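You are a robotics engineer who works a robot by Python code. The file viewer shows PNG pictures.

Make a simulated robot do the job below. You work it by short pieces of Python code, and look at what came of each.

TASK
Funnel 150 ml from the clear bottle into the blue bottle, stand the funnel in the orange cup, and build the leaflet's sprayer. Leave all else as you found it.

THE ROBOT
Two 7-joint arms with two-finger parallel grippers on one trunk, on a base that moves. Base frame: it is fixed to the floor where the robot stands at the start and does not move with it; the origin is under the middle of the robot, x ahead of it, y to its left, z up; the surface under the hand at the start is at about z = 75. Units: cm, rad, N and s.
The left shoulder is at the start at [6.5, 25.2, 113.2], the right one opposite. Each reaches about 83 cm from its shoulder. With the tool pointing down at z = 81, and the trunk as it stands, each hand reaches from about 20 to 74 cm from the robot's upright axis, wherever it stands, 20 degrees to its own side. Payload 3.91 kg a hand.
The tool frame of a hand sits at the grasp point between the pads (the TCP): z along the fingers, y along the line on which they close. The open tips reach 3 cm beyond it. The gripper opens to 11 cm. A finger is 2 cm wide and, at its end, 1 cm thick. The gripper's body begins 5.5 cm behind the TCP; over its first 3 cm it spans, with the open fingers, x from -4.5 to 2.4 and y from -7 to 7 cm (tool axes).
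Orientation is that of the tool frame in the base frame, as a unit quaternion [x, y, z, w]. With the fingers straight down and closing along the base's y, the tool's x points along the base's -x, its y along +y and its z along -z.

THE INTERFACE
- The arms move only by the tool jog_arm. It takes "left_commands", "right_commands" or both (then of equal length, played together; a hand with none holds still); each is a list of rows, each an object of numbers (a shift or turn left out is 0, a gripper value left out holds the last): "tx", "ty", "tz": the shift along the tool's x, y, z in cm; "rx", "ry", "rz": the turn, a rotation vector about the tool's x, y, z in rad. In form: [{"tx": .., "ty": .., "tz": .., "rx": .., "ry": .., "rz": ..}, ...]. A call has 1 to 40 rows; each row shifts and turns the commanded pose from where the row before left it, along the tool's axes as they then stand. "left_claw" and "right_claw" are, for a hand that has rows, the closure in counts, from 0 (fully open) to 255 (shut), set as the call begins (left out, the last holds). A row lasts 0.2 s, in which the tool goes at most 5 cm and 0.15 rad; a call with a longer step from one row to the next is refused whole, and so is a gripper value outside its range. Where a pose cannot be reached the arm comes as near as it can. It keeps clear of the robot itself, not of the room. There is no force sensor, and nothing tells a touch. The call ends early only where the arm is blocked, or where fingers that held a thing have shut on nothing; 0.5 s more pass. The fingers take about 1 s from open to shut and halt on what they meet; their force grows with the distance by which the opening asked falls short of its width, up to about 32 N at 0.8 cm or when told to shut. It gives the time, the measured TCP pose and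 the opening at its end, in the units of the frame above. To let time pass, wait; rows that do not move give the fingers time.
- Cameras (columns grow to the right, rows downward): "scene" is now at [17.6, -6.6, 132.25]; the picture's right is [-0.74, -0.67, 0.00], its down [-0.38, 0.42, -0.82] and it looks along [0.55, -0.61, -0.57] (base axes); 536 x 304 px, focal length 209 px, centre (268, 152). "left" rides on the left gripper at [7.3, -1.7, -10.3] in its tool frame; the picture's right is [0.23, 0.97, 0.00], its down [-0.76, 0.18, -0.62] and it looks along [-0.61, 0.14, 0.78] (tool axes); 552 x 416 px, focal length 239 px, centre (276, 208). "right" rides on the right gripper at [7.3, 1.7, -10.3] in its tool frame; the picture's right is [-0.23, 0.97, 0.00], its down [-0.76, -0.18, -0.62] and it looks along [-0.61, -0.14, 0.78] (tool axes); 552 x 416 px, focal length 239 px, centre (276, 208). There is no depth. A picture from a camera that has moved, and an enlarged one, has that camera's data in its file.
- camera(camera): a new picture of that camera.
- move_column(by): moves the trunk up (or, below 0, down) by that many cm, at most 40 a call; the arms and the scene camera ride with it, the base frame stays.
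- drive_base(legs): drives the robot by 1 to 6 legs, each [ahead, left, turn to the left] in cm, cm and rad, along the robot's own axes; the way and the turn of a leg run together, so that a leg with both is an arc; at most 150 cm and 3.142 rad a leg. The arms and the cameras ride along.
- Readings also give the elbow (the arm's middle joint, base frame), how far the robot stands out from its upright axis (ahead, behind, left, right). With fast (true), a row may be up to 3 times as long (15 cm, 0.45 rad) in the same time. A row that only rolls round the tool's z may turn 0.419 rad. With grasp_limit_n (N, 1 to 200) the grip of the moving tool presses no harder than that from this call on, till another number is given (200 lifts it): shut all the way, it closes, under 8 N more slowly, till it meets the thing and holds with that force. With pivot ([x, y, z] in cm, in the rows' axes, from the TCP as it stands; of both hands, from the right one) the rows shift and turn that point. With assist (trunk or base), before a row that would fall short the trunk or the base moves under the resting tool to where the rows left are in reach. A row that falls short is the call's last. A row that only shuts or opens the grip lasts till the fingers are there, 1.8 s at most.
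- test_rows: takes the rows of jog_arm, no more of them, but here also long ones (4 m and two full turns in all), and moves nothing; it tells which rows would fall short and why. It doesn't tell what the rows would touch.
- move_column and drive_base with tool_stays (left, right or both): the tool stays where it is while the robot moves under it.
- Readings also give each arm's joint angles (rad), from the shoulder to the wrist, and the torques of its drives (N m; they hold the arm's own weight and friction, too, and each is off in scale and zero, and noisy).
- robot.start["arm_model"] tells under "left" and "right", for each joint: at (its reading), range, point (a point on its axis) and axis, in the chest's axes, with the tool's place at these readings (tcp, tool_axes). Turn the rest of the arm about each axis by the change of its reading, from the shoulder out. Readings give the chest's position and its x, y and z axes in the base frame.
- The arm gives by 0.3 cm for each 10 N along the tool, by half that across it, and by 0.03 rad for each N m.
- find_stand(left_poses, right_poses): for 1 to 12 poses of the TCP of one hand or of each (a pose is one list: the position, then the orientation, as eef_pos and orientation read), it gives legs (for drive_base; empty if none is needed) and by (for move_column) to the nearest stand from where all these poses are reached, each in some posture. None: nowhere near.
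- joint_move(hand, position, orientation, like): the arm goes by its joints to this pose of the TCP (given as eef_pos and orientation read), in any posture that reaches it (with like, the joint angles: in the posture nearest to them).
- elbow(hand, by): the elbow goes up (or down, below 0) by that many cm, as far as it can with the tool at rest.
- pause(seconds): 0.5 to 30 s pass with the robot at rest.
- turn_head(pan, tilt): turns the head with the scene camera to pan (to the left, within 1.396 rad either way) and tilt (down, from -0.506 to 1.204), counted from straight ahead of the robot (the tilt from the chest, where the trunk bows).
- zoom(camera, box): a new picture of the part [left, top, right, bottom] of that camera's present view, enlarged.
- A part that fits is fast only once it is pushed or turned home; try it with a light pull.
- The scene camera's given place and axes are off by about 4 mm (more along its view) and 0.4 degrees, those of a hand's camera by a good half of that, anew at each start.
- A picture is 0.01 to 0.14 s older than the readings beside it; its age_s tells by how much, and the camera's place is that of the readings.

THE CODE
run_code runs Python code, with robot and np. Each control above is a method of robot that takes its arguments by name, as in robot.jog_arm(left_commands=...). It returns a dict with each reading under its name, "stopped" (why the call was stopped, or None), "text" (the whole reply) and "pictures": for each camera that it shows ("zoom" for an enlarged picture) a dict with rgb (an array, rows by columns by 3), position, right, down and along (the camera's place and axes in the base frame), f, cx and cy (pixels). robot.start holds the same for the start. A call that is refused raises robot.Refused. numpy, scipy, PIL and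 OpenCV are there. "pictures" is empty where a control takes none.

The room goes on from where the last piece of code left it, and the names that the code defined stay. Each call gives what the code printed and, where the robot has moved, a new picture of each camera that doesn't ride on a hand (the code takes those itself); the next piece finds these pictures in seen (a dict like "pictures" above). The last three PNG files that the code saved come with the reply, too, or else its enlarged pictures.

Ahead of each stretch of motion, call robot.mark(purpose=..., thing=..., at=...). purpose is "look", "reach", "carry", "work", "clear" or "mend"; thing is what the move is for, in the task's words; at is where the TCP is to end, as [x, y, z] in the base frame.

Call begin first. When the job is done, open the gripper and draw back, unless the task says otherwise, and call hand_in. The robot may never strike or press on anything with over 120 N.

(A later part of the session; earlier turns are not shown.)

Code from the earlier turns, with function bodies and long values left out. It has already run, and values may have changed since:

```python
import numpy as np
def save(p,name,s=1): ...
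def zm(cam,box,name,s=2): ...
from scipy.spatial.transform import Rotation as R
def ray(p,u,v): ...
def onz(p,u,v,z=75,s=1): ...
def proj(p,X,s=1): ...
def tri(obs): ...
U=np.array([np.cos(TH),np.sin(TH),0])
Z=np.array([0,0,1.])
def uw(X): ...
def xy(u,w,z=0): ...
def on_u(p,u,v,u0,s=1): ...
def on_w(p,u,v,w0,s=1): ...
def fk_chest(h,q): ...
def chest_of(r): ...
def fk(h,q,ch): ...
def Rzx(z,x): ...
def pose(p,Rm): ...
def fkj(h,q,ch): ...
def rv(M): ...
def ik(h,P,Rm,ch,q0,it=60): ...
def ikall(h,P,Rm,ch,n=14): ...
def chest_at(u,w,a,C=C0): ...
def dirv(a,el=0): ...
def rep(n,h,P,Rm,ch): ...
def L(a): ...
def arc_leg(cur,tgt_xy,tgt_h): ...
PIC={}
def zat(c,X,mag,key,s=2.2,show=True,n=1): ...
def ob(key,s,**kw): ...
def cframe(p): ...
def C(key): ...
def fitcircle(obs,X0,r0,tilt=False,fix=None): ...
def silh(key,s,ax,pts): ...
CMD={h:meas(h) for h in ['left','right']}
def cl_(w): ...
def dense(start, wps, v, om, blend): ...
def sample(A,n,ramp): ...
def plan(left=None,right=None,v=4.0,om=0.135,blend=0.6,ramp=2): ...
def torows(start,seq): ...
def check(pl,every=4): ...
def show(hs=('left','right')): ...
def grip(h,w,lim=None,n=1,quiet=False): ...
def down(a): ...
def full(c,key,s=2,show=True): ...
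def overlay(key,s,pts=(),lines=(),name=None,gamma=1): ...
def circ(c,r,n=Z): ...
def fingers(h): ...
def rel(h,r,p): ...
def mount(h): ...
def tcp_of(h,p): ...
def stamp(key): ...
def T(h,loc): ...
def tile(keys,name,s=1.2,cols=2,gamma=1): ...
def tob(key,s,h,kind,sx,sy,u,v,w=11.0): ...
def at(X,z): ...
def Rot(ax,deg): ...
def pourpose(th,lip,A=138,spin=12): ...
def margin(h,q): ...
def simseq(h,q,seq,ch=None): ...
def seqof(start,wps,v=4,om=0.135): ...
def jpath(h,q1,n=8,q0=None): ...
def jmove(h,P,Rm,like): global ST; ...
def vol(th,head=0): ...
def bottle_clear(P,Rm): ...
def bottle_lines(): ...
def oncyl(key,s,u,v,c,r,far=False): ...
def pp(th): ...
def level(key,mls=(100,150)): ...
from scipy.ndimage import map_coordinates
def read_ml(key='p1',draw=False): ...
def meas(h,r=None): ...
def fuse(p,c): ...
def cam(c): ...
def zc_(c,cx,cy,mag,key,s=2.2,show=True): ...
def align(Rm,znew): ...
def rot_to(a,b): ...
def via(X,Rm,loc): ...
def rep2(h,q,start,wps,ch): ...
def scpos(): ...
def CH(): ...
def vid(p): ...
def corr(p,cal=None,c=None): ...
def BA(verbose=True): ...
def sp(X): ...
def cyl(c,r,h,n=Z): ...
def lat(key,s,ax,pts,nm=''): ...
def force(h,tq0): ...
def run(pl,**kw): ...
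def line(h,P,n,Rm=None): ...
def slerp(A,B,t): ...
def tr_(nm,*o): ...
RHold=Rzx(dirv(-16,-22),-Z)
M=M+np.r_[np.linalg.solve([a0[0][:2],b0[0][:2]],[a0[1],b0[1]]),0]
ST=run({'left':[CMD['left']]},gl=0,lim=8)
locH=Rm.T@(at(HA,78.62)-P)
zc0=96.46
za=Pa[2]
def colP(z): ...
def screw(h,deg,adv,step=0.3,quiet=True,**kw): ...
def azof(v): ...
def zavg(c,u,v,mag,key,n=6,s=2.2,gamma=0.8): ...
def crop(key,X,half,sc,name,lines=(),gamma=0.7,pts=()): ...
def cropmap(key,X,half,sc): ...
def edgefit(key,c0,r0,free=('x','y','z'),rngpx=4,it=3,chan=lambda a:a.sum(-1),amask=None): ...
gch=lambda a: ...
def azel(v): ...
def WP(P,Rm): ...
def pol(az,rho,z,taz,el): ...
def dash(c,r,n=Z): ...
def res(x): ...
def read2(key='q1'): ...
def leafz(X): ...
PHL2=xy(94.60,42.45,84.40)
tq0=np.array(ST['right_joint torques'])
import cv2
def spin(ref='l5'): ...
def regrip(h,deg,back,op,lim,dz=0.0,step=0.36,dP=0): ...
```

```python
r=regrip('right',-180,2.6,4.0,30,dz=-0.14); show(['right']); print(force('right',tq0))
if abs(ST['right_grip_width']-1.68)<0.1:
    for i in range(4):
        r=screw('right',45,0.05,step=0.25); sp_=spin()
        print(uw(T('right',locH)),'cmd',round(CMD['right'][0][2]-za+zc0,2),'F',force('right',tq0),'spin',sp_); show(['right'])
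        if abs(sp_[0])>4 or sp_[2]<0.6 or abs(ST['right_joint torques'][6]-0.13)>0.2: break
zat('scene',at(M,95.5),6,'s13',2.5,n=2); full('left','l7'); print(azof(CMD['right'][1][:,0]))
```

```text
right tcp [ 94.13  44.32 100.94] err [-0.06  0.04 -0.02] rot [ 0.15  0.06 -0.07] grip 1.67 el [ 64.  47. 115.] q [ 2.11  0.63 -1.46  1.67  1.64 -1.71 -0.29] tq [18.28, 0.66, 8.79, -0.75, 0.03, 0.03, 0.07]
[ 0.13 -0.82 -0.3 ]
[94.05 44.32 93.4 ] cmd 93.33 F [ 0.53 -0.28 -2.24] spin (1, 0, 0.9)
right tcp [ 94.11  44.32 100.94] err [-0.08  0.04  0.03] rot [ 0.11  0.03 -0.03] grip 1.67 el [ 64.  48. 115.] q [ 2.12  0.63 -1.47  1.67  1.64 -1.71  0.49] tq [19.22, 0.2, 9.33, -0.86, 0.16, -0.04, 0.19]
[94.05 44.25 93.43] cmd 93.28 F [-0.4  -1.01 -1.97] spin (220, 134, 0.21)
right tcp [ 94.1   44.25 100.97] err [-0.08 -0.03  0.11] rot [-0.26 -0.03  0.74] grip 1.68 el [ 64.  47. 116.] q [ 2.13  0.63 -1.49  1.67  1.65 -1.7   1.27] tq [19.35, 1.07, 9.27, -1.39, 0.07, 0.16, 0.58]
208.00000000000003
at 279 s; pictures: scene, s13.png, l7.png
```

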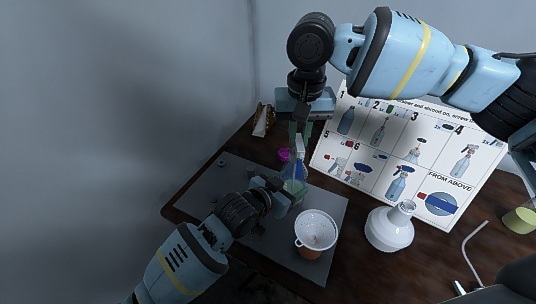

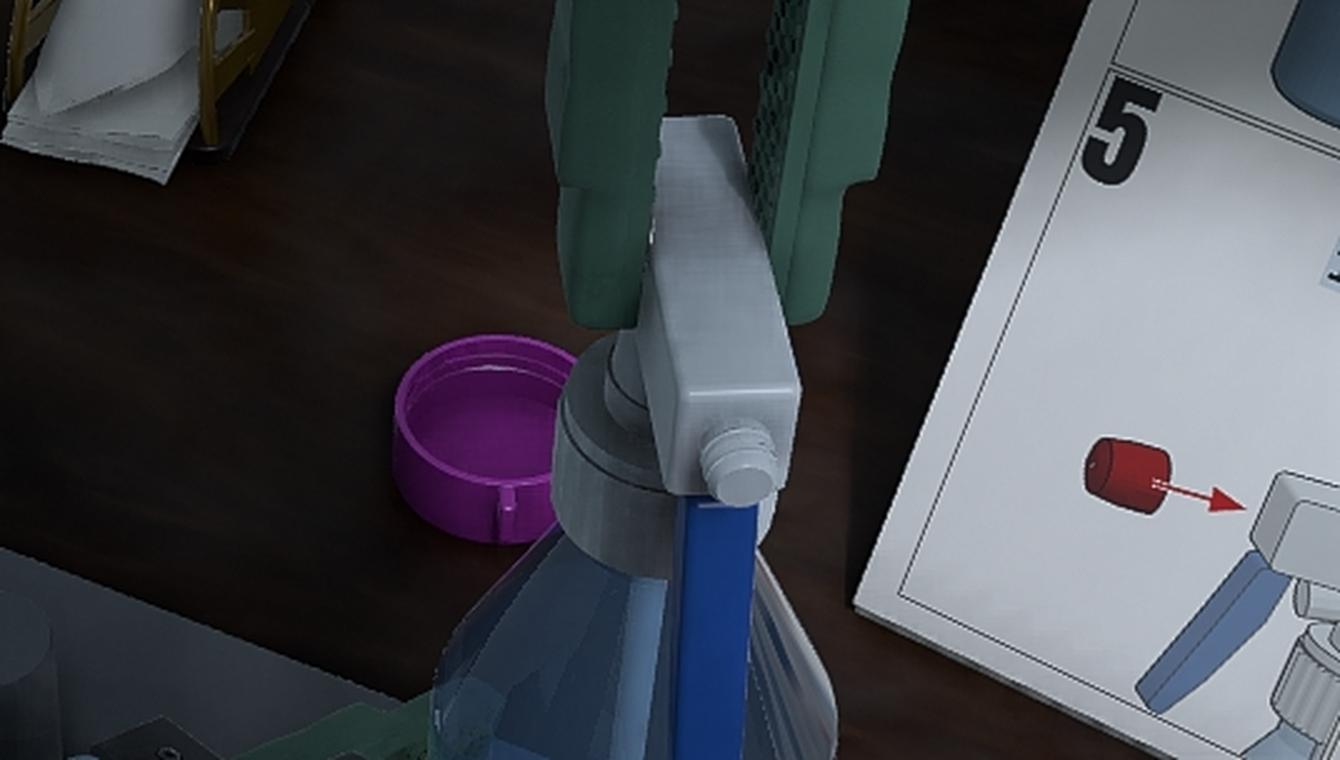

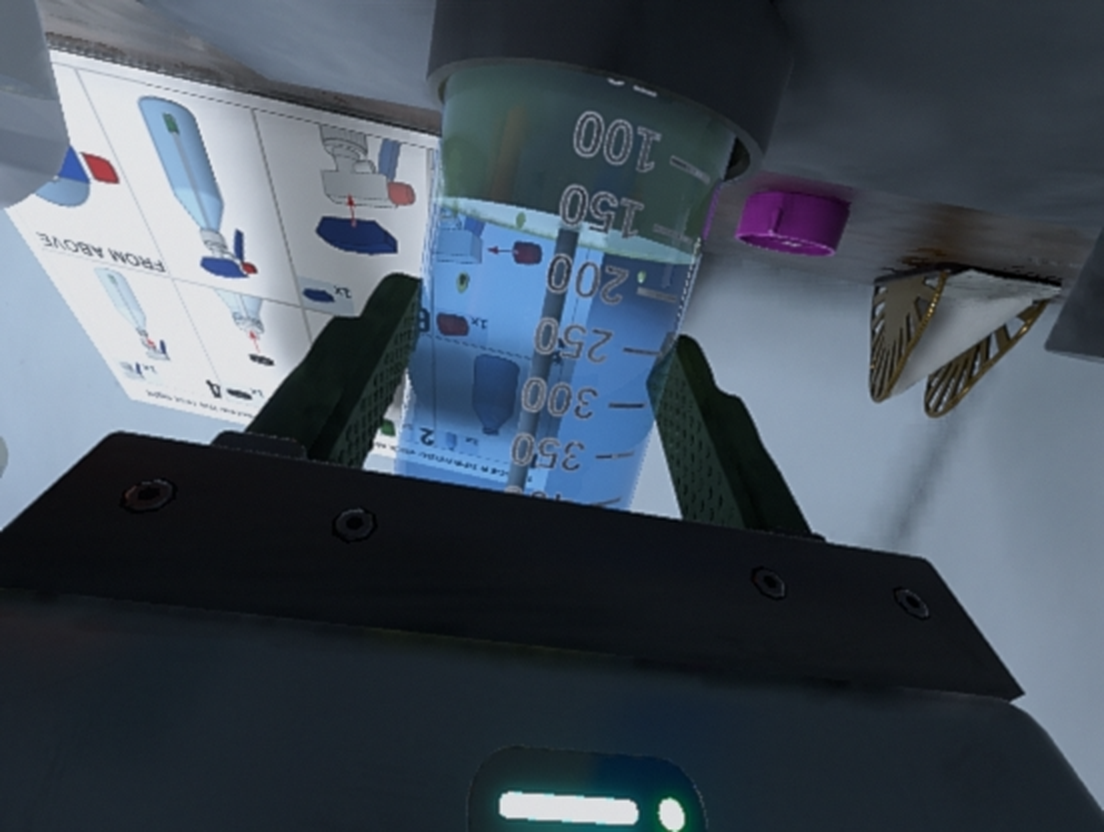

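```python
def unwrap(key):
    q=C(key); a=q['rgb'].astype('float32').mean(-1); azs=np.arange(110,230,0.25); zs=np.arange(78.6,84.5,0.04)
    X=np.array([[at(M,z)+3.59*dirv(A) for A in azs] for z in zs]); d=X-np.array(q['position']); zz=d@np.array(q['along'])
    u=q['cx']+q['f']*(d@np.array(q['right']))/zz; v=q['cy']+q['f']*(d@np.array(q['down']))/zz
    im=map_coordinates(a,[v-.5,u-.5],order=1).astype('float32'); return np.abs(im-cv2.GaussianBlur(im,(0,0),4))
def turned(k0,k1,a0,a1):
    A=unwrap(k0); B=unwrap(k1); i0,i1=int((a0-110)*4),int((a1-110)*4)
    m=cv2.matchTemplate(cv2.GaussianBlur(B,(0,0),1.5),cv2.GaussianBlur(A,(0,0),1.5)[8:-8,i0:i1],cv2.TM_CCOEFF_NORMED); _,mx,_,lc=cv2.minMaxLoc(m); return (lc[0]-i0)/4,round(mx,2)
print('slip so far',turned('l5','l7',168,198))
zavg('right',262,130,4,'rh0',n=1); a0_=azof(meas('right')[1][:,0])
r=grip('left',0,lim=17,quiet=True)
r=screw('right',16,0.0,step=0.08); show()
full('left','l8'); zavg('right',262,130,4,'rh1',n=1); print('hand turned',azof(meas('right')[1][:,0])-a0_,'bottle',turned('l7','l8',140,168))
```

```text
slip so far (-31.75, 0.64)
left tcp [94.58 42.42 84.32] err [-0.02 -0.03 -0.08] rot [ 0.09  0.09 -0.64] grip 7.01 el [108.  -4.  86.] q [ 1.04  0.05 -0.99  1.57  0.47 -0.65  0.05] tq [12.89, -7.4, 5.79, 7.73, -0.25, 0.71, 0.15]
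right tcp [ 94.08  44.36 100.99] err [-0.11  0.08  0.13] rot [-0.24 -0.14  0.52] grip 1.68 el [ 63.  47. 116.] q [ 2.15  0.63 -1.52  1.67  1.67 -1.68  1.55] tq [19.1, -0.71, 9.89, -1.08, 0.5, 0.47, 0.35]
hand turned -16.212822437248803 bottle (-14.75, 0.64)
at 282 s; pictures: scene, rh0.png, l8.png, rh1.png
```

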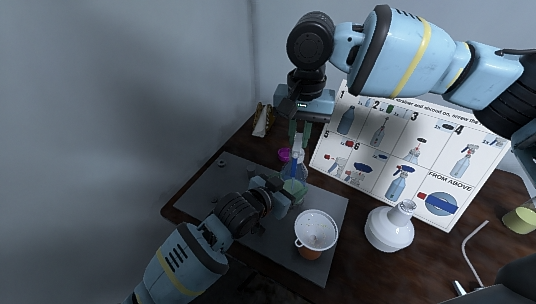

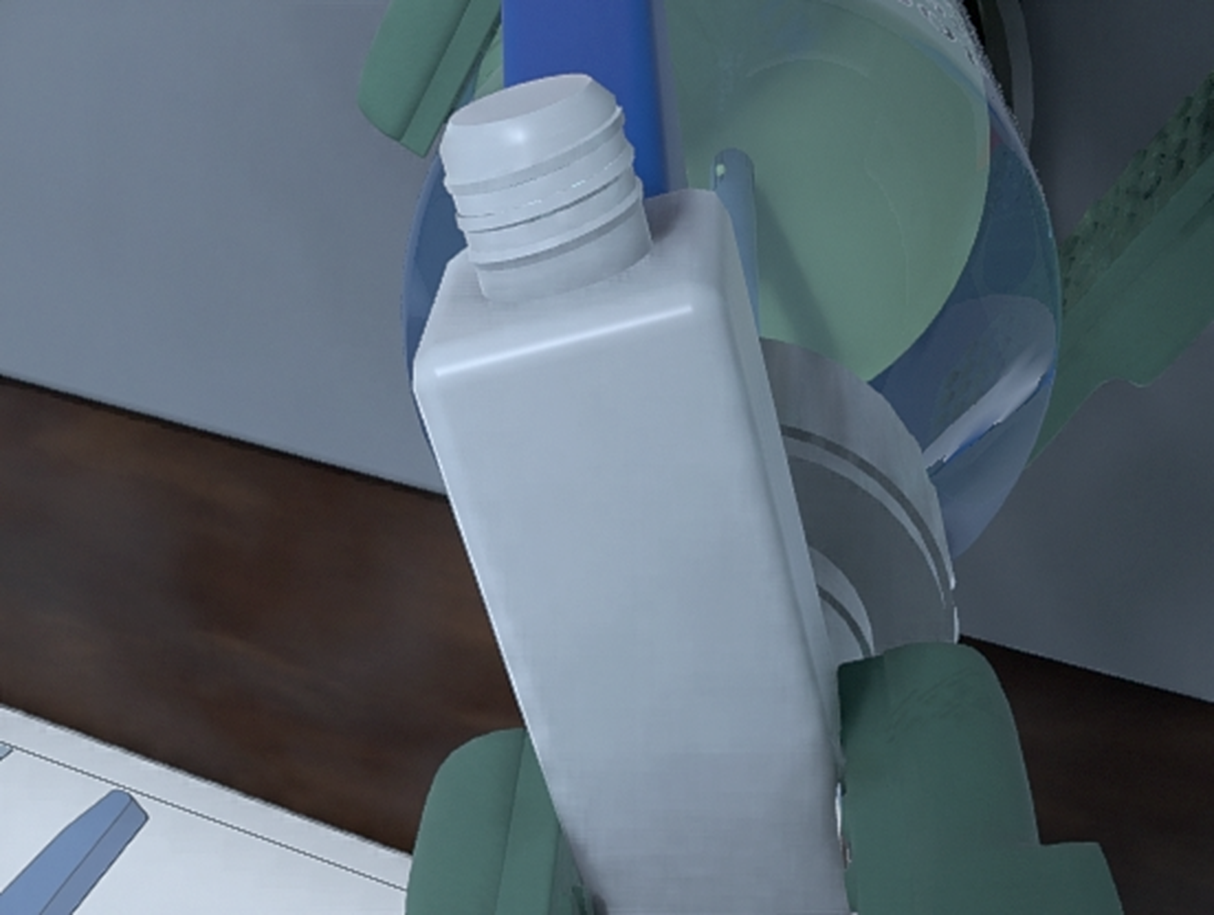

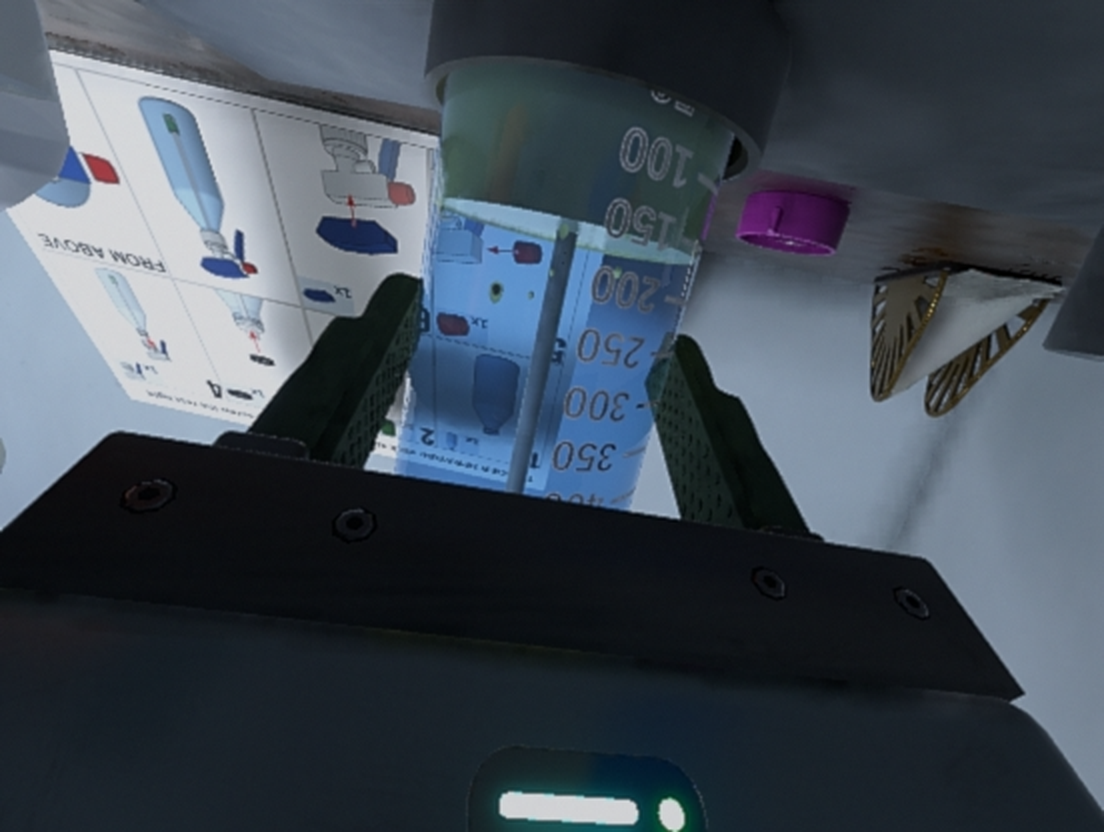

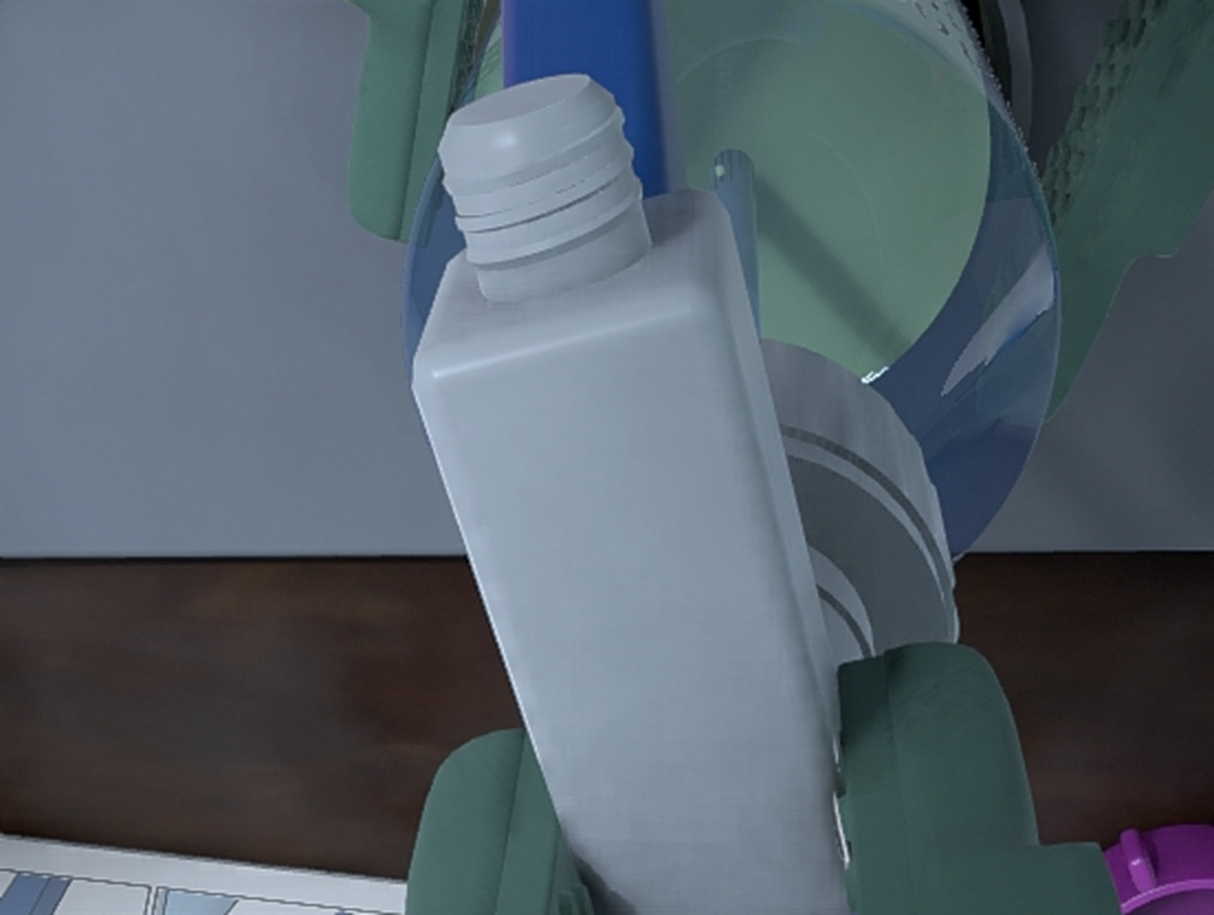

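```python
zavg('right',300,84,6,'rg0',n=2)
r=grip('left',0,lim=32,quiet=True)
r=screw('right',15,-0.05,step=0.08); show()
zavg('right',300,84,6,'rg1',n=2); full('left','l9')
```

```text
left tcp [94.65 42.41 84.29] err [ 0.05 -0.04 -0.11] rot [ 0.29  0.01 -2.05] grip 6.97 el [109.  -4.  86.] q [ 1.07  0.07 -1.01  1.56  0.52 -0.64  0.03] tq [14.16, -7.34, 6.37, 6.72, -0.54, 0.9, 0.41]
right tcp [ 94.14  44.29 100.95] err [-0.04  0.01  0.04] rot [-0.51 -0.21  1.89] grip 1.87 el [ 64.  47. 116.] q [ 2.15  0.63 -1.52  1.67  1.66 -1.68  1.79] tq [19.33, 0.43, 9.38, -2.21, 0.23, 0.25, 1.38]
at 284 s; pictures: scene, rg0.png, rg1.png, l9.png
```

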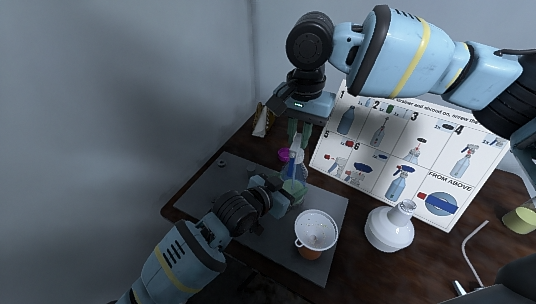

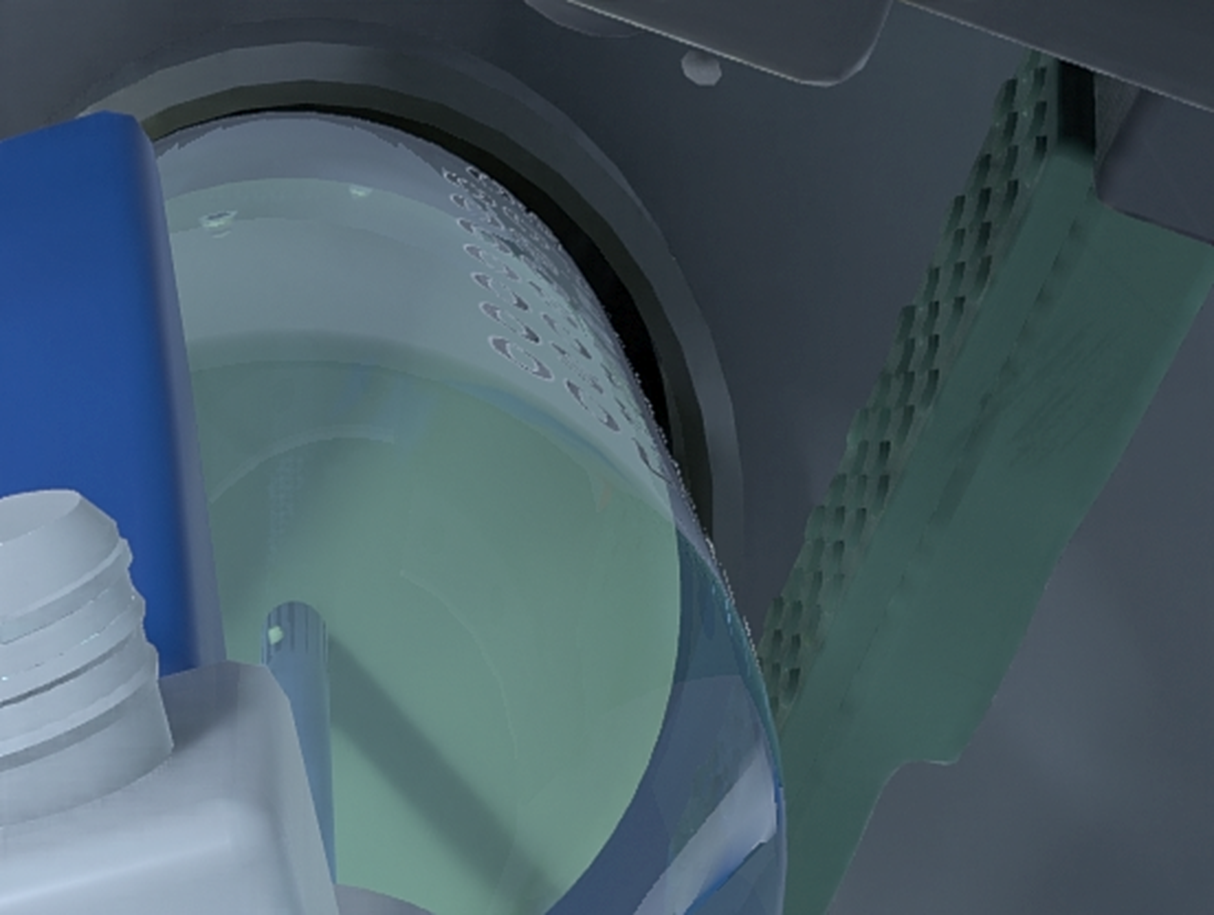

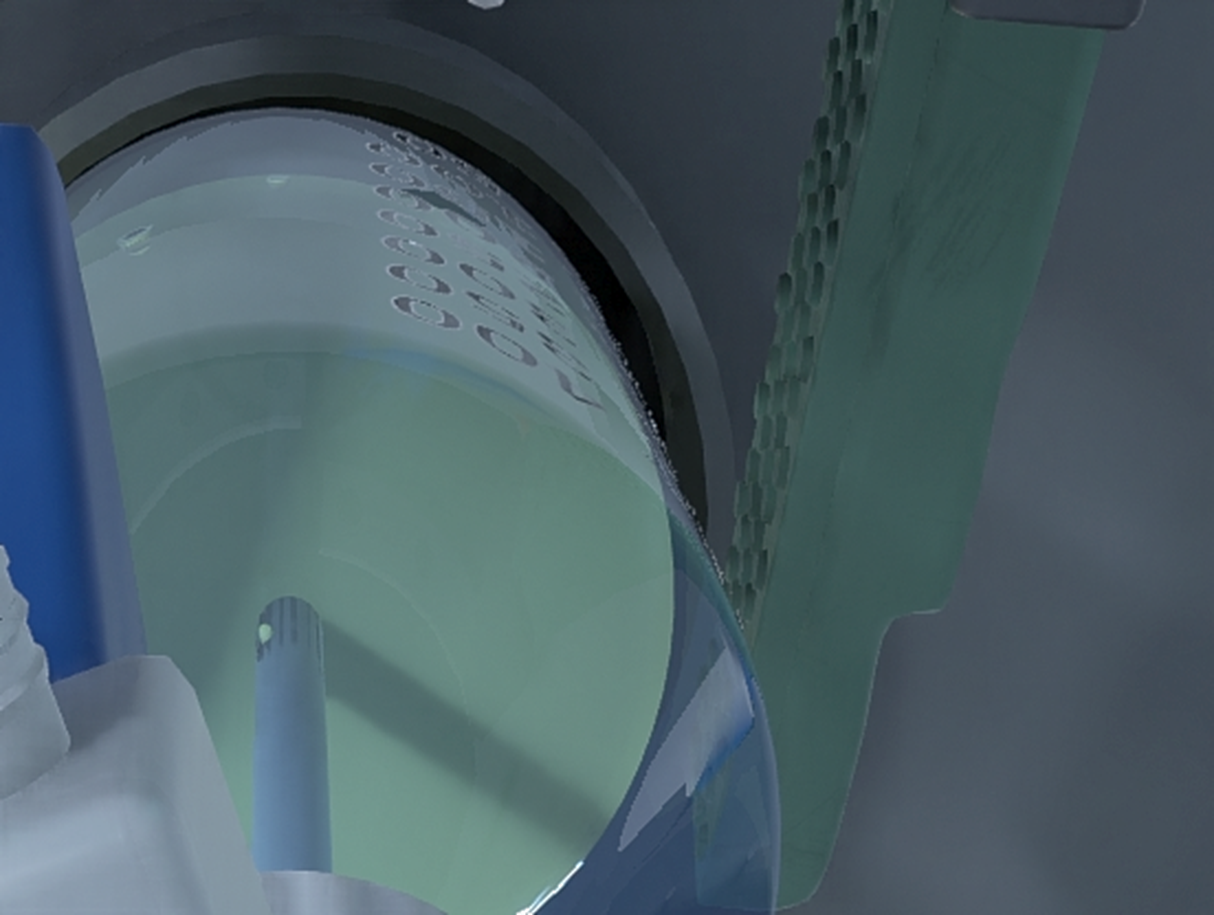

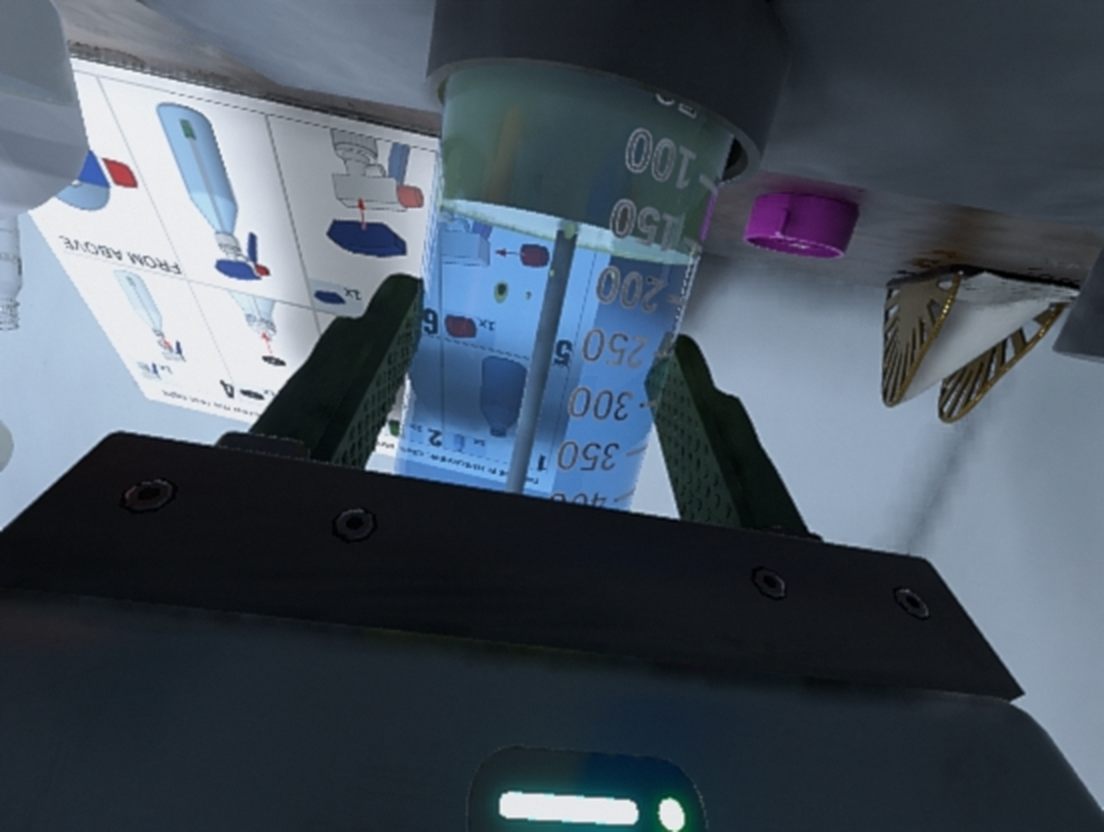

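```python
robot.mark(purpose='clear',thing='blue bottle',at=L(PHL2-8*RHold[:,2]))
r=grip('left',9.2,lim=200,quiet=True); show(); print(force('right',tq0))
zat('scene',at(M,92),4,'s14',2.5,n=2); zavg('right',262,110,3,'rh2',n=2)
NZ=xy(108.20,32.89,76.0); RN=down(245); PN=at(NZ,79.8)
ch=CH(); qL=np.array(ST['left_joint angles'])
P_b=PHL2-8.5*RHold[:,2]
RS0=Rzx(dirv(-3),-Z)@R.from_rotvec([0,0,-2.85]).as_matrix(); SPG=at(M+4.85*dirv(177),98.68)
wl=[('back',WP(P_b,RHold)),('over',WP(at(PN,86),RN)),('pick',WP(PN,RN)),('up',WP(at(PN,84),RN)),('mid',WP(xy(103,32,94),slerp(RN,RS0,0.6))),('scr',via(SPG+1.0*dirv(177),RS0,[0,0,3.8]))]
q_=rep2('left',qL,CMD['left'],wl,ch)
```

```text
left tcp [94.57 42.47 84.33] err [-0.03  0.02 -0.07] rot [ 0.3  -0.02 -0.12] grip 9.14 el [108.  -4.  86.] q [ 1.04  0.04 -0.98  1.57  0.45 -0.66  0.06] tq [13.32, -6.8, 5.38, 7.45, -0.24, 0.57, 0.0]
right tcp [ 94.14  44.31 100.91] err [-0.05  0.03  0.  ] rot [-0.29 -0.16 -0.25] grip 1.69 el [ 64.  47. 116.] q [ 2.15  0.63 -1.52  1.67  1.66 -1.68  1.82] tq [19.45, 0.06, 9.33, -0.55, 0.18, 0.01, 0.11]
[ 0.33  0.03 -2.36]
left start [ 1.04  0.04 -0.98  1.57  0.45 -0.66  0.06]
   back [ 0.95  0.23 -0.93  1.92  0.45 -0.8   0.11] el [111. -10.  85.] wr [102.  18.  95.] elu 111.0 m 0.48
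   over [ 1.39 -0.03 -0.81  1.34  0.66 -1.99  1.31] el [111.   4.  95.] wr [108.  33. 105.] elu 111.0 m 0.01
   pick [ 1.32 -0.02 -0.85  1.27  0.61 -1.85  1.27] el [111.   3.  93.] wr [108.  33.  99.] elu 111.0 m 0.05
   up [ 1.36 -0.03 -0.82  1.32  0.64 -1.95  1.29] el [111.   4.  94.] wr [108.  33. 103.] elu 111.0 m 0.06
   mid [ 0.86 -0.13 -0.32  1.98  0.69 -1.57  1.9 ] el [102.  -4.  84.] wr [110.  18. 104.] elu 111.0 m 0.06
   scr [ 0.42 -0.38 -0.55  2.09  0.28 -0.77  2.28] el [86. -9. 83.] wr [96. 16. 99.] elu 101.0 m 0.02
at 284 s; pictures: scene, s14.png, rh2.png
```

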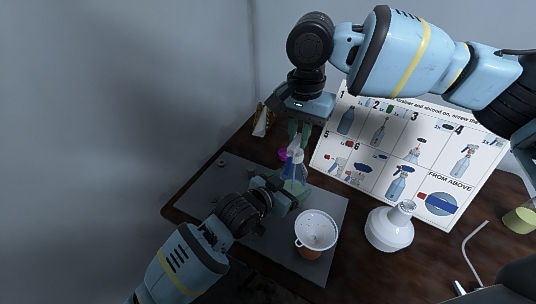

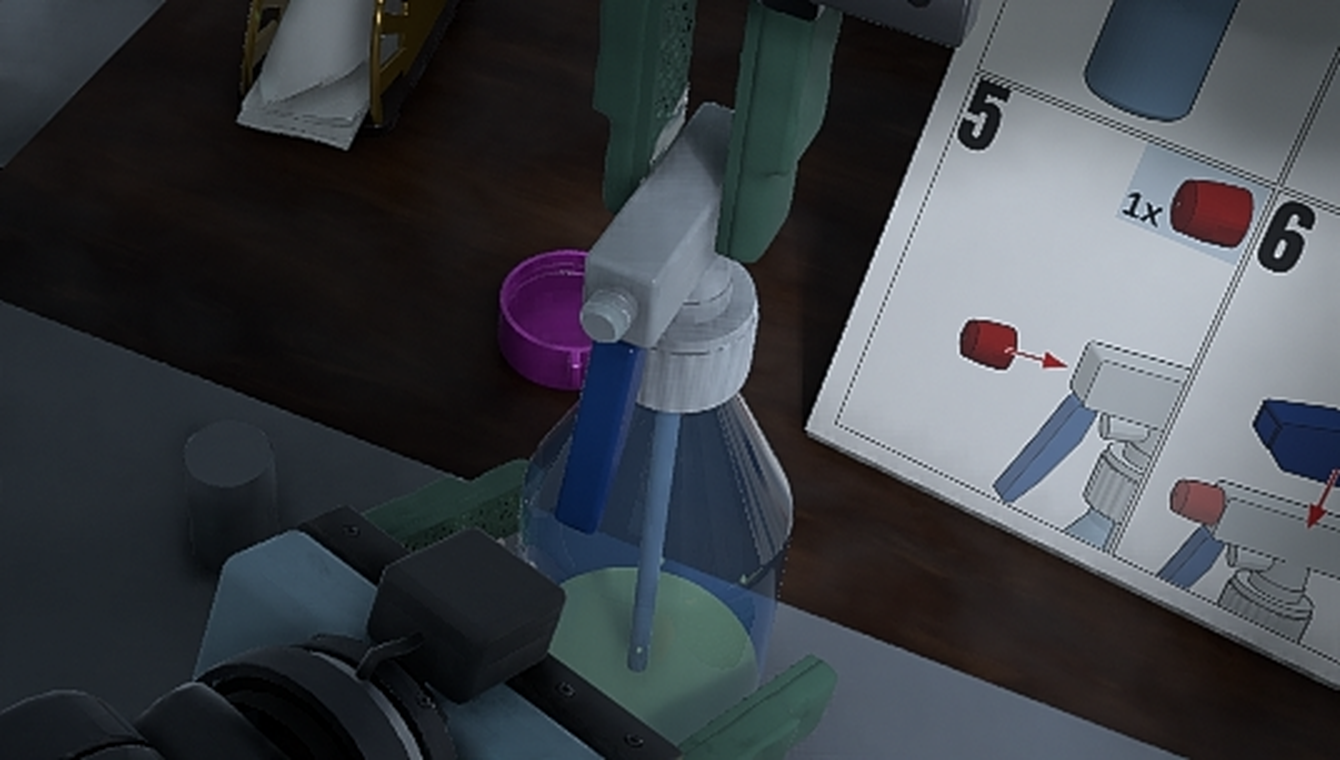

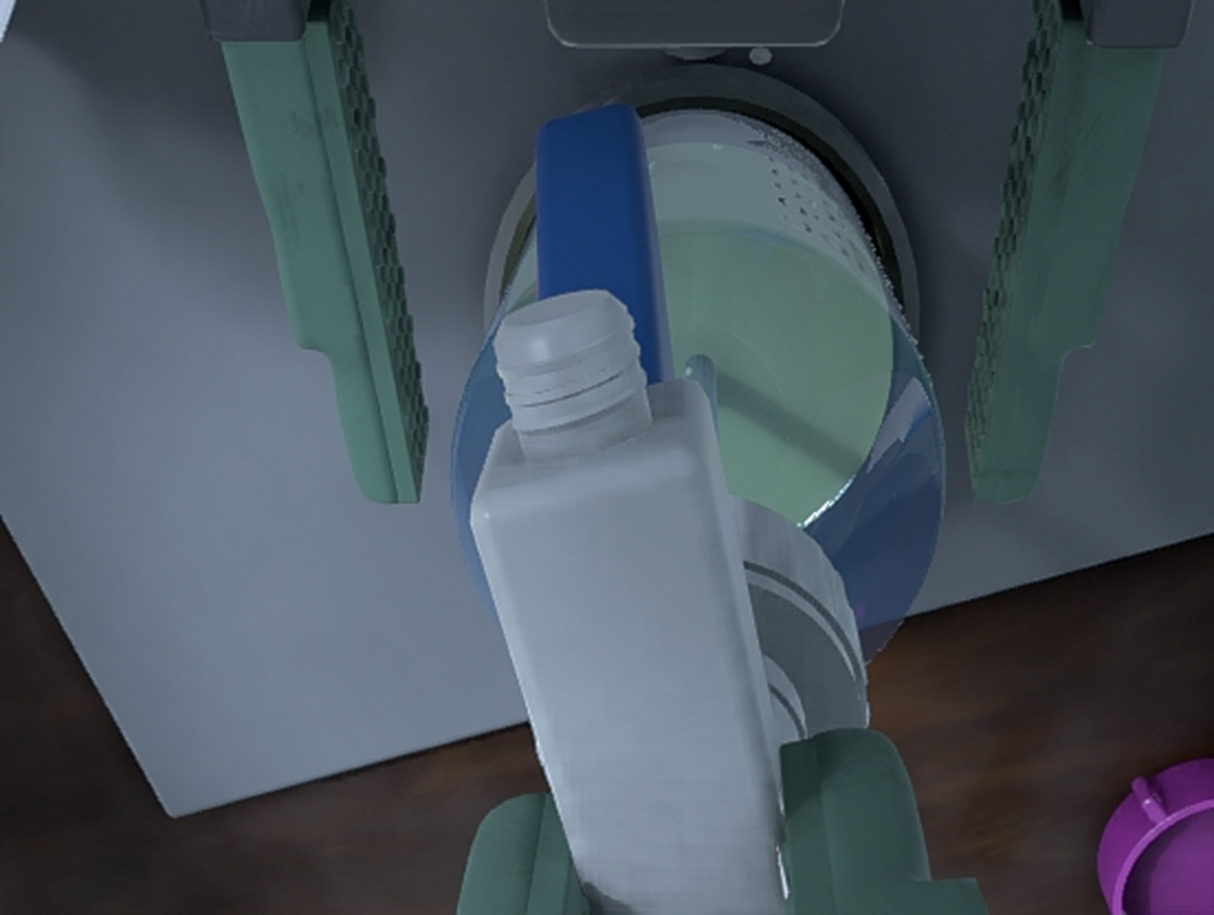

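```python
for nm,(P_,R_) in [('pick',(PN,RN)),('over',(at(PN,85),RN)),('scr',via(SPG+1.0*dirv(177),RS0,[0,0,3.8]))]:
    print(nm)
    for q,pts,m in sorted(ikall('left',P_,R_,ch,40),key=lambda x:x[1][3][2]): print('  ',q,uw(pts[3]).round(),round(m,2))
wl=[(P_b,RHold,2.5),(xy(103,33.8,86.5),slerp(RHold,RN,0.5)),(at(PN,83),RN)]
pl=plan(left=wl); check(pl,2)
```

```text
pick
   [ 1.09 -0.39 -0.26  1.27 -0.16 -1.96  0.79] [99.  5. 90.] 0.01
   [ 1.08 -0.39 -0.26  1.27 -0.17 -1.96  0.79] [99.  5. 90.] 0.01
   [ 1.08 -0.4  -0.25  1.27 -0.18 -1.96  0.78] [99.  5. 90.] 0.01
   [ 1.08 -0.4  -0.25  1.27 -0.18 -1.96  0.78] [98.  5. 90.] 0.0
   [ 1.08 -0.4  -0.25  1.27 -0.18 -1.96  0.78] [98.  5. 90.] 0.0
   [ 1.08 -0.4  -0.25  1.27 -0.18 -1.96  0.78] [98.  5. 90.] 0.0
   [ 1.08 -0.4  -0.25  1.27 -0.19 -1.96  0.78] [98.  5. 90.] 0.0
   [ 1.08 -0.4  -0.25  1.27 -0.19 -1.96  0.78] [98.  5. 90.] 0.0
   [ 1.08 -0.4  -0.25  1.27 -0.19 -1.96  0.78] [98.  5. 90.] 0.0
   [ 1.18 -0.19 -0.56  1.27  0.24 -1.95  1.05] [105.   3.  90.] 0.06
   [ 1.27 -0.07 -0.77  1.27  0.51 -1.89  1.21] [109.   3.  92.] 0.12
   [ 1.4   0.04 -1.    1.27 -2.36  1.78 -1.78] [113.   3.  94.] 0.22
   [ 1.47  0.08 -1.13  1.27 -2.24  1.72 -1.72] [114.   3.  96.] 0.29
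   [ 1.62  0.13 -1.37  1.27  1.13 -1.57  1.51] [117.   3. 100.] 0.44
   [ 1.64  0.13 -1.4   1.27  1.16 -1.55  1.52] [117.   3. 101.] 0.45
   [ 1.67  0.14 -1.45  1.27 -1.94  1.52 -1.61] [117.   4. 101.] 0.49
   [ 1.69  0.14 -1.49  1.27 -1.91  1.5  -1.6 ] [118.   4. 102.] 0.51
   [ 1.78  0.14 -1.62  1.27  1.35 -1.41  1.56] [118.   4. 104.] 0.54
   [ 1.86  0.13 -1.75  1.27  1.46 -1.32  1.58] [118.   5. 107.] 0.53
   [ 2.21 -0.05 -2.33  1.27 -1.1   0.92 -1.64] [115.   8. 116.] 0.23
   [ 2.22 -0.06 -2.37  1.27 -1.06  0.89 -1.66] [114.   9. 117.] 0.2
   [ 2.27 -0.12 -2.48  1.27  2.23 -0.82  1.42] [113.   9. 118.] 0.09
over
   [ 1.54  0.08 -1.09  1.33  0.96 -1.82  1.46] [115.   3.  98.] 0.19
   [ 1.74  0.15 -1.4   1.33 -1.89  1.61 -1.58] [118.   4. 104.] 0.4
   [ 1.76  0.16 -1.43  1.33 -1.86  1.59 -1.57] [118.   4. 104.] 0.42
   [ 1.83  0.16 -1.53  1.33  1.36 -1.52  1.58] [119.   4. 106.] 0.48
   [ 1.85  0.16 -1.56  1.33  1.39 -1.5   1.59] [119.   4. 107.] 0.51
   [ 1.99  0.15 -1.78  1.33  1.57 -1.35  1.6 ] [119.   5. 111.] 0.55
   [ 2.08  0.12 -1.92  1.33 -1.45  1.24 -1.54] [119.   5. 113.] 0.52
   [ 2.18  0.08 -2.06  1.33  1.83 -1.14  1.58] [118.   6. 116.] 0.48
   [ 2.44 -0.17 -2.56  1.33 -0.68  0.81 -1.82] [111.   9. 124.] 0.01
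scr
   [ 0.62 -0.12 -0.71  2.09  0.08 -0.71  2.79] [ 96. -10.  81.] 0.21
   [ 0.6  -0.14 -0.7   2.09  0.1  -0.71  2.75] [ 95. -10.  81.] 0.25
   [ 0.64 -0.1  -0.73  2.09  0.06 -0.7   2.84] [ 97. -10.  81.] 0.16
   [ 0.57 -0.18 -0.67  2.09  0.14 -0.71  2.67] [ 93. -10.  81.] 0.22
   [ 0.69 -0.05 -0.78  2.09  0.01 -0.7   2.96] [ 99. -10.  81.] 0.04
   [ 0.54 -0.21 -0.65  2.09  0.16 -0.72  2.6 ] [ 92. -10.  81.] 0.19
   [ 0.7  -0.04 -0.78  2.09 -0.   -0.7   2.98] [ 99. -10.  81.] 0.02
   [ 0.7  -0.03 -0.79  2.09 -0.01 -0.7   3.  ] [100. -10.  81.] 0.01
   [ 0.46 -0.33 -0.58  2.09  0.25 -0.75  2.38] [88. -9. 82.] 0.07
   [ 0.45 -0.35 -0.57  2.09  0.26 -0.76  2.35] [87. -9. 82.] 0.05
   [ 0.43 -0.38 -0.55  2.09 -2.86  0.77 -0.85] [86. -9. 83.] 0.0
   [ 0.41 -0.4  -0.54  2.09  0.29 -0.78  2.26] [85. -9. 83.] 0.01
   [ 0.41 -0.4  -0.54  2.09 -2.85  0.78 -0.88] [85. -9. 83.] 0.01
   [ 0.41 -0.4  -0.54  2.09  0.29 -0.78  2.26] [85. -9. 83.] 0.01
   [ 0.41 -0.4  -0.54  2.09 -2.85  0.78 -0.89] [85. -9. 83.] 0.0
   [ 0.41 -0.4  -0.54  2.09  0.29 -0.78  2.25] [85. -9. 83.] 0.0
   [ 0.41 -0.4  -0.54  2.09 -2.85  0.78 -0.89] [85. -9. 83.] 0.0
   [ 0.41 -0.4  -0.54  2.09 -2.85  0.78 -0.89] [85. -9. 83.] 0.0
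   [ 0.41 -0.4  -0.54  2.09 -2.85  0.78 -0.89] [85. -9. 83.] 0.0
   [ 0.91  0.14 -0.98  2.09 -0.2  -0.73 -2.85] [108.  -9.  84.] 0.16
   [ 0.96  0.17 -1.03  2.09 -0.23 -0.74 -2.76] [109.  -8.  85.] 0.24
   [ 1.06  0.23 -1.13  2.09  2.85  0.78  0.56] [112.  -7.  86.] 0.02
   [ 1.14  0.26 -1.2   2.09  2.81  0.8   0.68] [114.  -7.  88.] 0.05
   [ 1.25  0.29 -1.3   2.09 -0.38 -0.84 -2.31] [116.  -6.  90.] 0.43
   [ 1.28  0.3  -1.32  2.09 -0.38 -0.85 -2.28] [117.  -6.  91.] 0.43
   [ 1.44  0.33 -1.48  2.09 -0.43 -0.92 -2.08] [119.  -4.  95.] 0.43
   [ 1.45  0.33 -1.49  2.09 -0.43 -0.93 -2.07] [119.  -4.  95.] 0.42
   [ 1.71  0.32 -1.73  2.09  2.69  1.04  1.36] [121.  -1. 102.] 0.17
   [ 1.92  0.26 -1.94  2.09 -0.45 -1.14 -1.55] [121.   2. 108.] 0.43
   [ 1.94  0.26 -1.95  2.09 -0.44 -1.14 -1.54] [121.   2. 108.] 0.43
left 19 rows
   1 tcp [95.2 40.3 85.3] wr [100.  23.  92.] el [108.  -6.  85.] [ 1.01  0.1  -0.97  1.68  0.44 -0.7   0.07]
   3 tcp [96.5 36.1 87.1] wr [101.  19.  94.] el [110.  -9.  85.] [ 0.96  0.2  -0.94  1.87  0.44 -0.79  0.11]
   5 tcp [98.2 34.6 87.3] wr [101.  18.  96.] el [109.  -9.  84.] [ 0.93  0.18 -0.87  1.94  0.36 -1.    0.25]
   7 tcp [100.   34.3  87. ] wr [101.  19.  99.] el [107.  -7.  84.] [ 0.93  0.1  -0.82  1.94  0.29 -1.25  0.41]
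   9 tcp [101.9  34.   86.7] wr [101.  21. 101.] el [106.  -5.  85.] [ 0.97  0.03 -0.76  1.89  0.25 -1.48  0.56]
   11 tcp [103.6  33.7  86.1] wr [102.  24. 102.] el [105.  -2.  86.] [ 1.02 -0.04 -0.71  1.8   0.23 -1.67  0.68]
   13 tcp [105.1  33.4  85.1] wr [103.  27. 103.] el [105.  -0.  87.] [ 1.06 -0.11 -0.65  1.67  0.21 -1.83  0.8 ]
   15 tcp [106.7  33.2  84. ] wr [105.  30. 103.] el [104.   2.  89.] [ 1.12 -0.17 -0.58  1.51  0.2  -1.95  0.91]
   17 tcp [108.   32.9  83.1] wr [108.  33. 102.] el [107.   4.  91.] [ 1.24 -0.14 -0.63  1.33  0.36 -2.    1.11]
   18 tcp [108.2  32.9  83. ] wr [108.  33. 102.] el [107.   4.  92.] [ 1.26 -0.13 -0.64  1.31  0.39 -2.    1.14]
every row is in reach
at 284 s; pictures: scene
```

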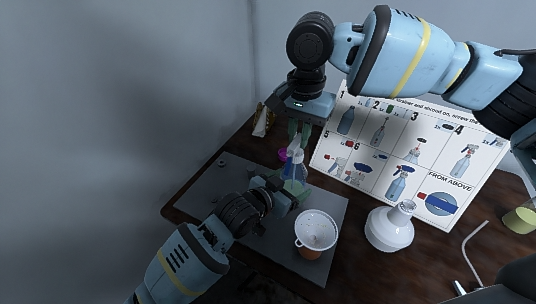

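```python
RN=down(250); P_b=PHL2-8*RHold[:,2]+1.5*U+0.5*Z
pL=plan(left=[(PHL2-5*RHold[:,2],RHold),(P_b,RHold)],v=2.5)['left']
o,ok=simseq('left',qL,pL); qb=o[-1][0]
qov,_=ik('left',at(PN,84.5),RN,ch,np.array([1.6,0.11,-1.22,1.32,1.08,-1.72,1.6])); print(qb,qov)
jpath('left',qov,8,q0=qb)
```

```text
[ 0.98  0.25 -0.93  1.9   0.5  -0.79  0.1 ] [ 1.61  0.12 -1.22  1.33  1.08 -1.73  1.59]
  tcp [98. 35. 88.] cam [102.  24.  85.] wr [103.  18.  95.] el [112. -10.  85.] z [-0.3  0.9 -0.4]
  tcp [99. 36. 86.] cam [101.  24.  85.] wr [103.  20.  96.] el [113.  -8.  87.] z [-0.3  0.8 -0.5]
  tcp [99. 36. 84.] cam [100.  24.  85.] wr [104.  22.  96.] el [113.  -6.  88.] z [-0.2  0.7 -0.6]
  tcp [100.  37.  83.] cam [100.  24.  86.] wr [104.  24.  97.] el [114.  -4.  90.] z [-0.2  0.6 -0.7]
  tcp [101.  36.  82.] cam [100.  25.  88.] wr [105.  26.  98.] el [115.  -2.  92.] z [-0.2  0.5 -0.8]
  tcp [103.  36.  82.] cam [100.  26.  89.] wr [106.  28.  99.] el [116.  -1.  94.] z [-0.1  0.4 -0.9]
  tcp [105.  35.  82.] cam [100.  27.  91.] wr [106.  30. 100.] el [116.   1.  96.] z [-0.1  0.3 -1. ]
  tcp [106.  34.  83.] cam [101.  29.  93.] wr [107.  31. 102.] el [116.   2.  98.] z [-0.   0.1 -1. ]
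  tcp [108.  33.  85.] cam [101.  30.  95.] wr [108.  33. 104.] el [117.   3. 100.] z [ 0. -0. -1.]
at 284 s; pictures: none, as the robot has not moved
```

```python
P_b=PHL2-8.5*RHold[:,2]+3.5*U+1.2*Z
pL=plan(left=[(PHL2-5.5*RHold[:,2],RHold),(P_b,RHold)],v=2.5,ramp=1.5)['left']
pr=line('right',CMD['right'][0]-0.25*Z,len(pL))
robot.mark(purpose='reach',thing='red nozzle',at=L(PN))
r=run({'left':pL},gl=4.0,lim=12)
jpath('left',qov,6)
```

```text
t 286.1 chest [ 75.41  -3.55 114.15]
left tcp [100.18  34.92  88.62] err [-0.09  0.05 -0.17] rot [0.06 0.14 0.18] grip 6.78 el [113. -10.  86.] q [ 1.    0.29 -0.9   1.92  0.56 -0.79  0.08] tq [12.67, -2.91, 5.86, 6.09, -0.25, 0.69, -0.02]
  tcp [100.  35.  89.] cam [104.  23.  86.] wr [105.  18.  96.] el [113. -10.  86.] z [-0.3  0.9 -0.4]
  tcp [100.  36.  86.] cam [102.  23.  86.] wr [105.  21.  96.] el [114.  -8.  88.] z [-0.3  0.8 -0.5]
  tcp [101.  36.  84.] cam [102.  24.  87.] wr [106.  24.  97.] el [115.  -5.  90.] z [-0.2  0.7 -0.7]
  tcp [102.  36.  83.] cam [101.  25.  88.] wr [106.  26.  98.] el [116.  -3.  92.] z [-0.2  0.5 -0.8]
  tcp [104.  35.  82.] cam [101.  26.  90.] wr [107.  29. 100.] el [116.  -0.  95.] z [-0.1  0.4 -0.9]
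  tcp [106.  34.  83.] cam [101.  28.  93.] wr [107.  31. 102.] el [117.   2.  97.] z [-0.1  0.2 -1. ]
  tcp [108.  33.  84.] cam [101.  30.  95.] wr [108.  33. 104.] el [117.   3. 100.] z [ 0. -0. -1.]
at 286 s; pictures: scene
```

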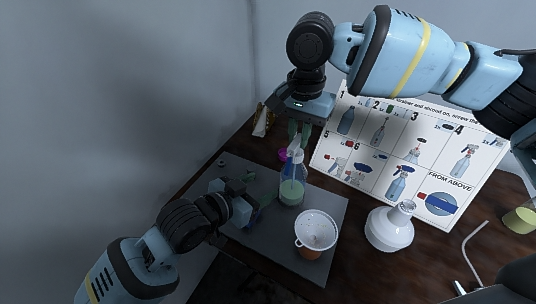

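```python
qov,_=ik('left',at(PN,86.5),RN,CH(),np.array([1.66,0.12,-1.26,1.33,1.12,-1.73,1.6]))
q0_=np.array(ST['left_joint angles']); mn=[]
for t in np.linspace(0,1,21):
    P_,R_,_,_=fkj('left',q0_+(qov-q0_)*t,CH()); tips=[P_+R_@np.array([x,y,3]) for x in(-1,1) for y in(-4.5,4.5)]+[P_+R_@np.array([x,y,-5.5]) for x in(-4.5,2.4) for y in(-7,7)]
    mn.append((min(X[2] for X in tips),min(np.linalg.norm((X-M)[:2]) for X in tips),min(np.linalg.norm(X-xy(94.4,38.8,92.4)) for X in tips)))
mn=np.min(mn,0); print(mn)
if mn[0]>79.6 and mn[1]>4.5 and mn[2]>2.5:
    jmove('left',at(PN,86.5),RN,qov)
    zat('left',at(NZ,77),4,'ln1',n=3,show=False); overlay('ln1',2.2,lines=dash(at(NZ,76),1.0)+dash(at(NZ,77.95),0.75),gamma=0.6)
    zat('scene',at(NZ,77),6,'sn1',2.5,n=3,show=False); overlay('sn1',2.5,lines=dash(at(NZ,76),1.0)+dash(at(NZ,77.95),0.75),gamma=0.6)
    full('left','ln0')
```

```text
[78.82  5.51  3.93]
at 286 s; pictures: none, as the robot has not moved
```

```python
r=run({'left':[CMD['left']],'right':[(CMD['right'][0]-0.25*Z,CMD['right'][1])]},gl=3.8,lim=200,quiet=True); print(ST['left_grip_width'],ST['right_grip_width'],force('right',tq0))
if ST['left_grip_width']<4.3:
    jmove('left',at(PN,86.5),RN,qov)
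    zat('left',at(NZ,77),4,'ln1',n=3,show=False); overlay('ln1',2.2,lines=dash(at(NZ,76),1.0)+dash(at(NZ,77.95),0.75),gamma=0.6)
    zat('scene',at(NZ,77),6,'sn1',2.5,n=3,show=False); overlay('sn1',2.5,lines=dash(at(NZ,76),1.0)+dash(at(NZ,77.95),0.75),gamma=0.6)
    full('left','ln0')
```

```text
3.76 1.69 [-0.44  0.41  5.74]
[] None 291.5
left tcp [108.12  32.89  86.51] err [-0.08  0.    0.01] rot [ 0.11  0.01 -0.07] grip 3.76 el [117.   4. 101.] q [ 1.64  0.12 -1.2   1.35  1.1  -1.76  1.6 ] tq [18.38, -3.19, 7.6, 3.2, -0.26, -0.28, -0.05]
at 292 s; pictures: scene, ln1.png, sn1.png, ln0.png
```

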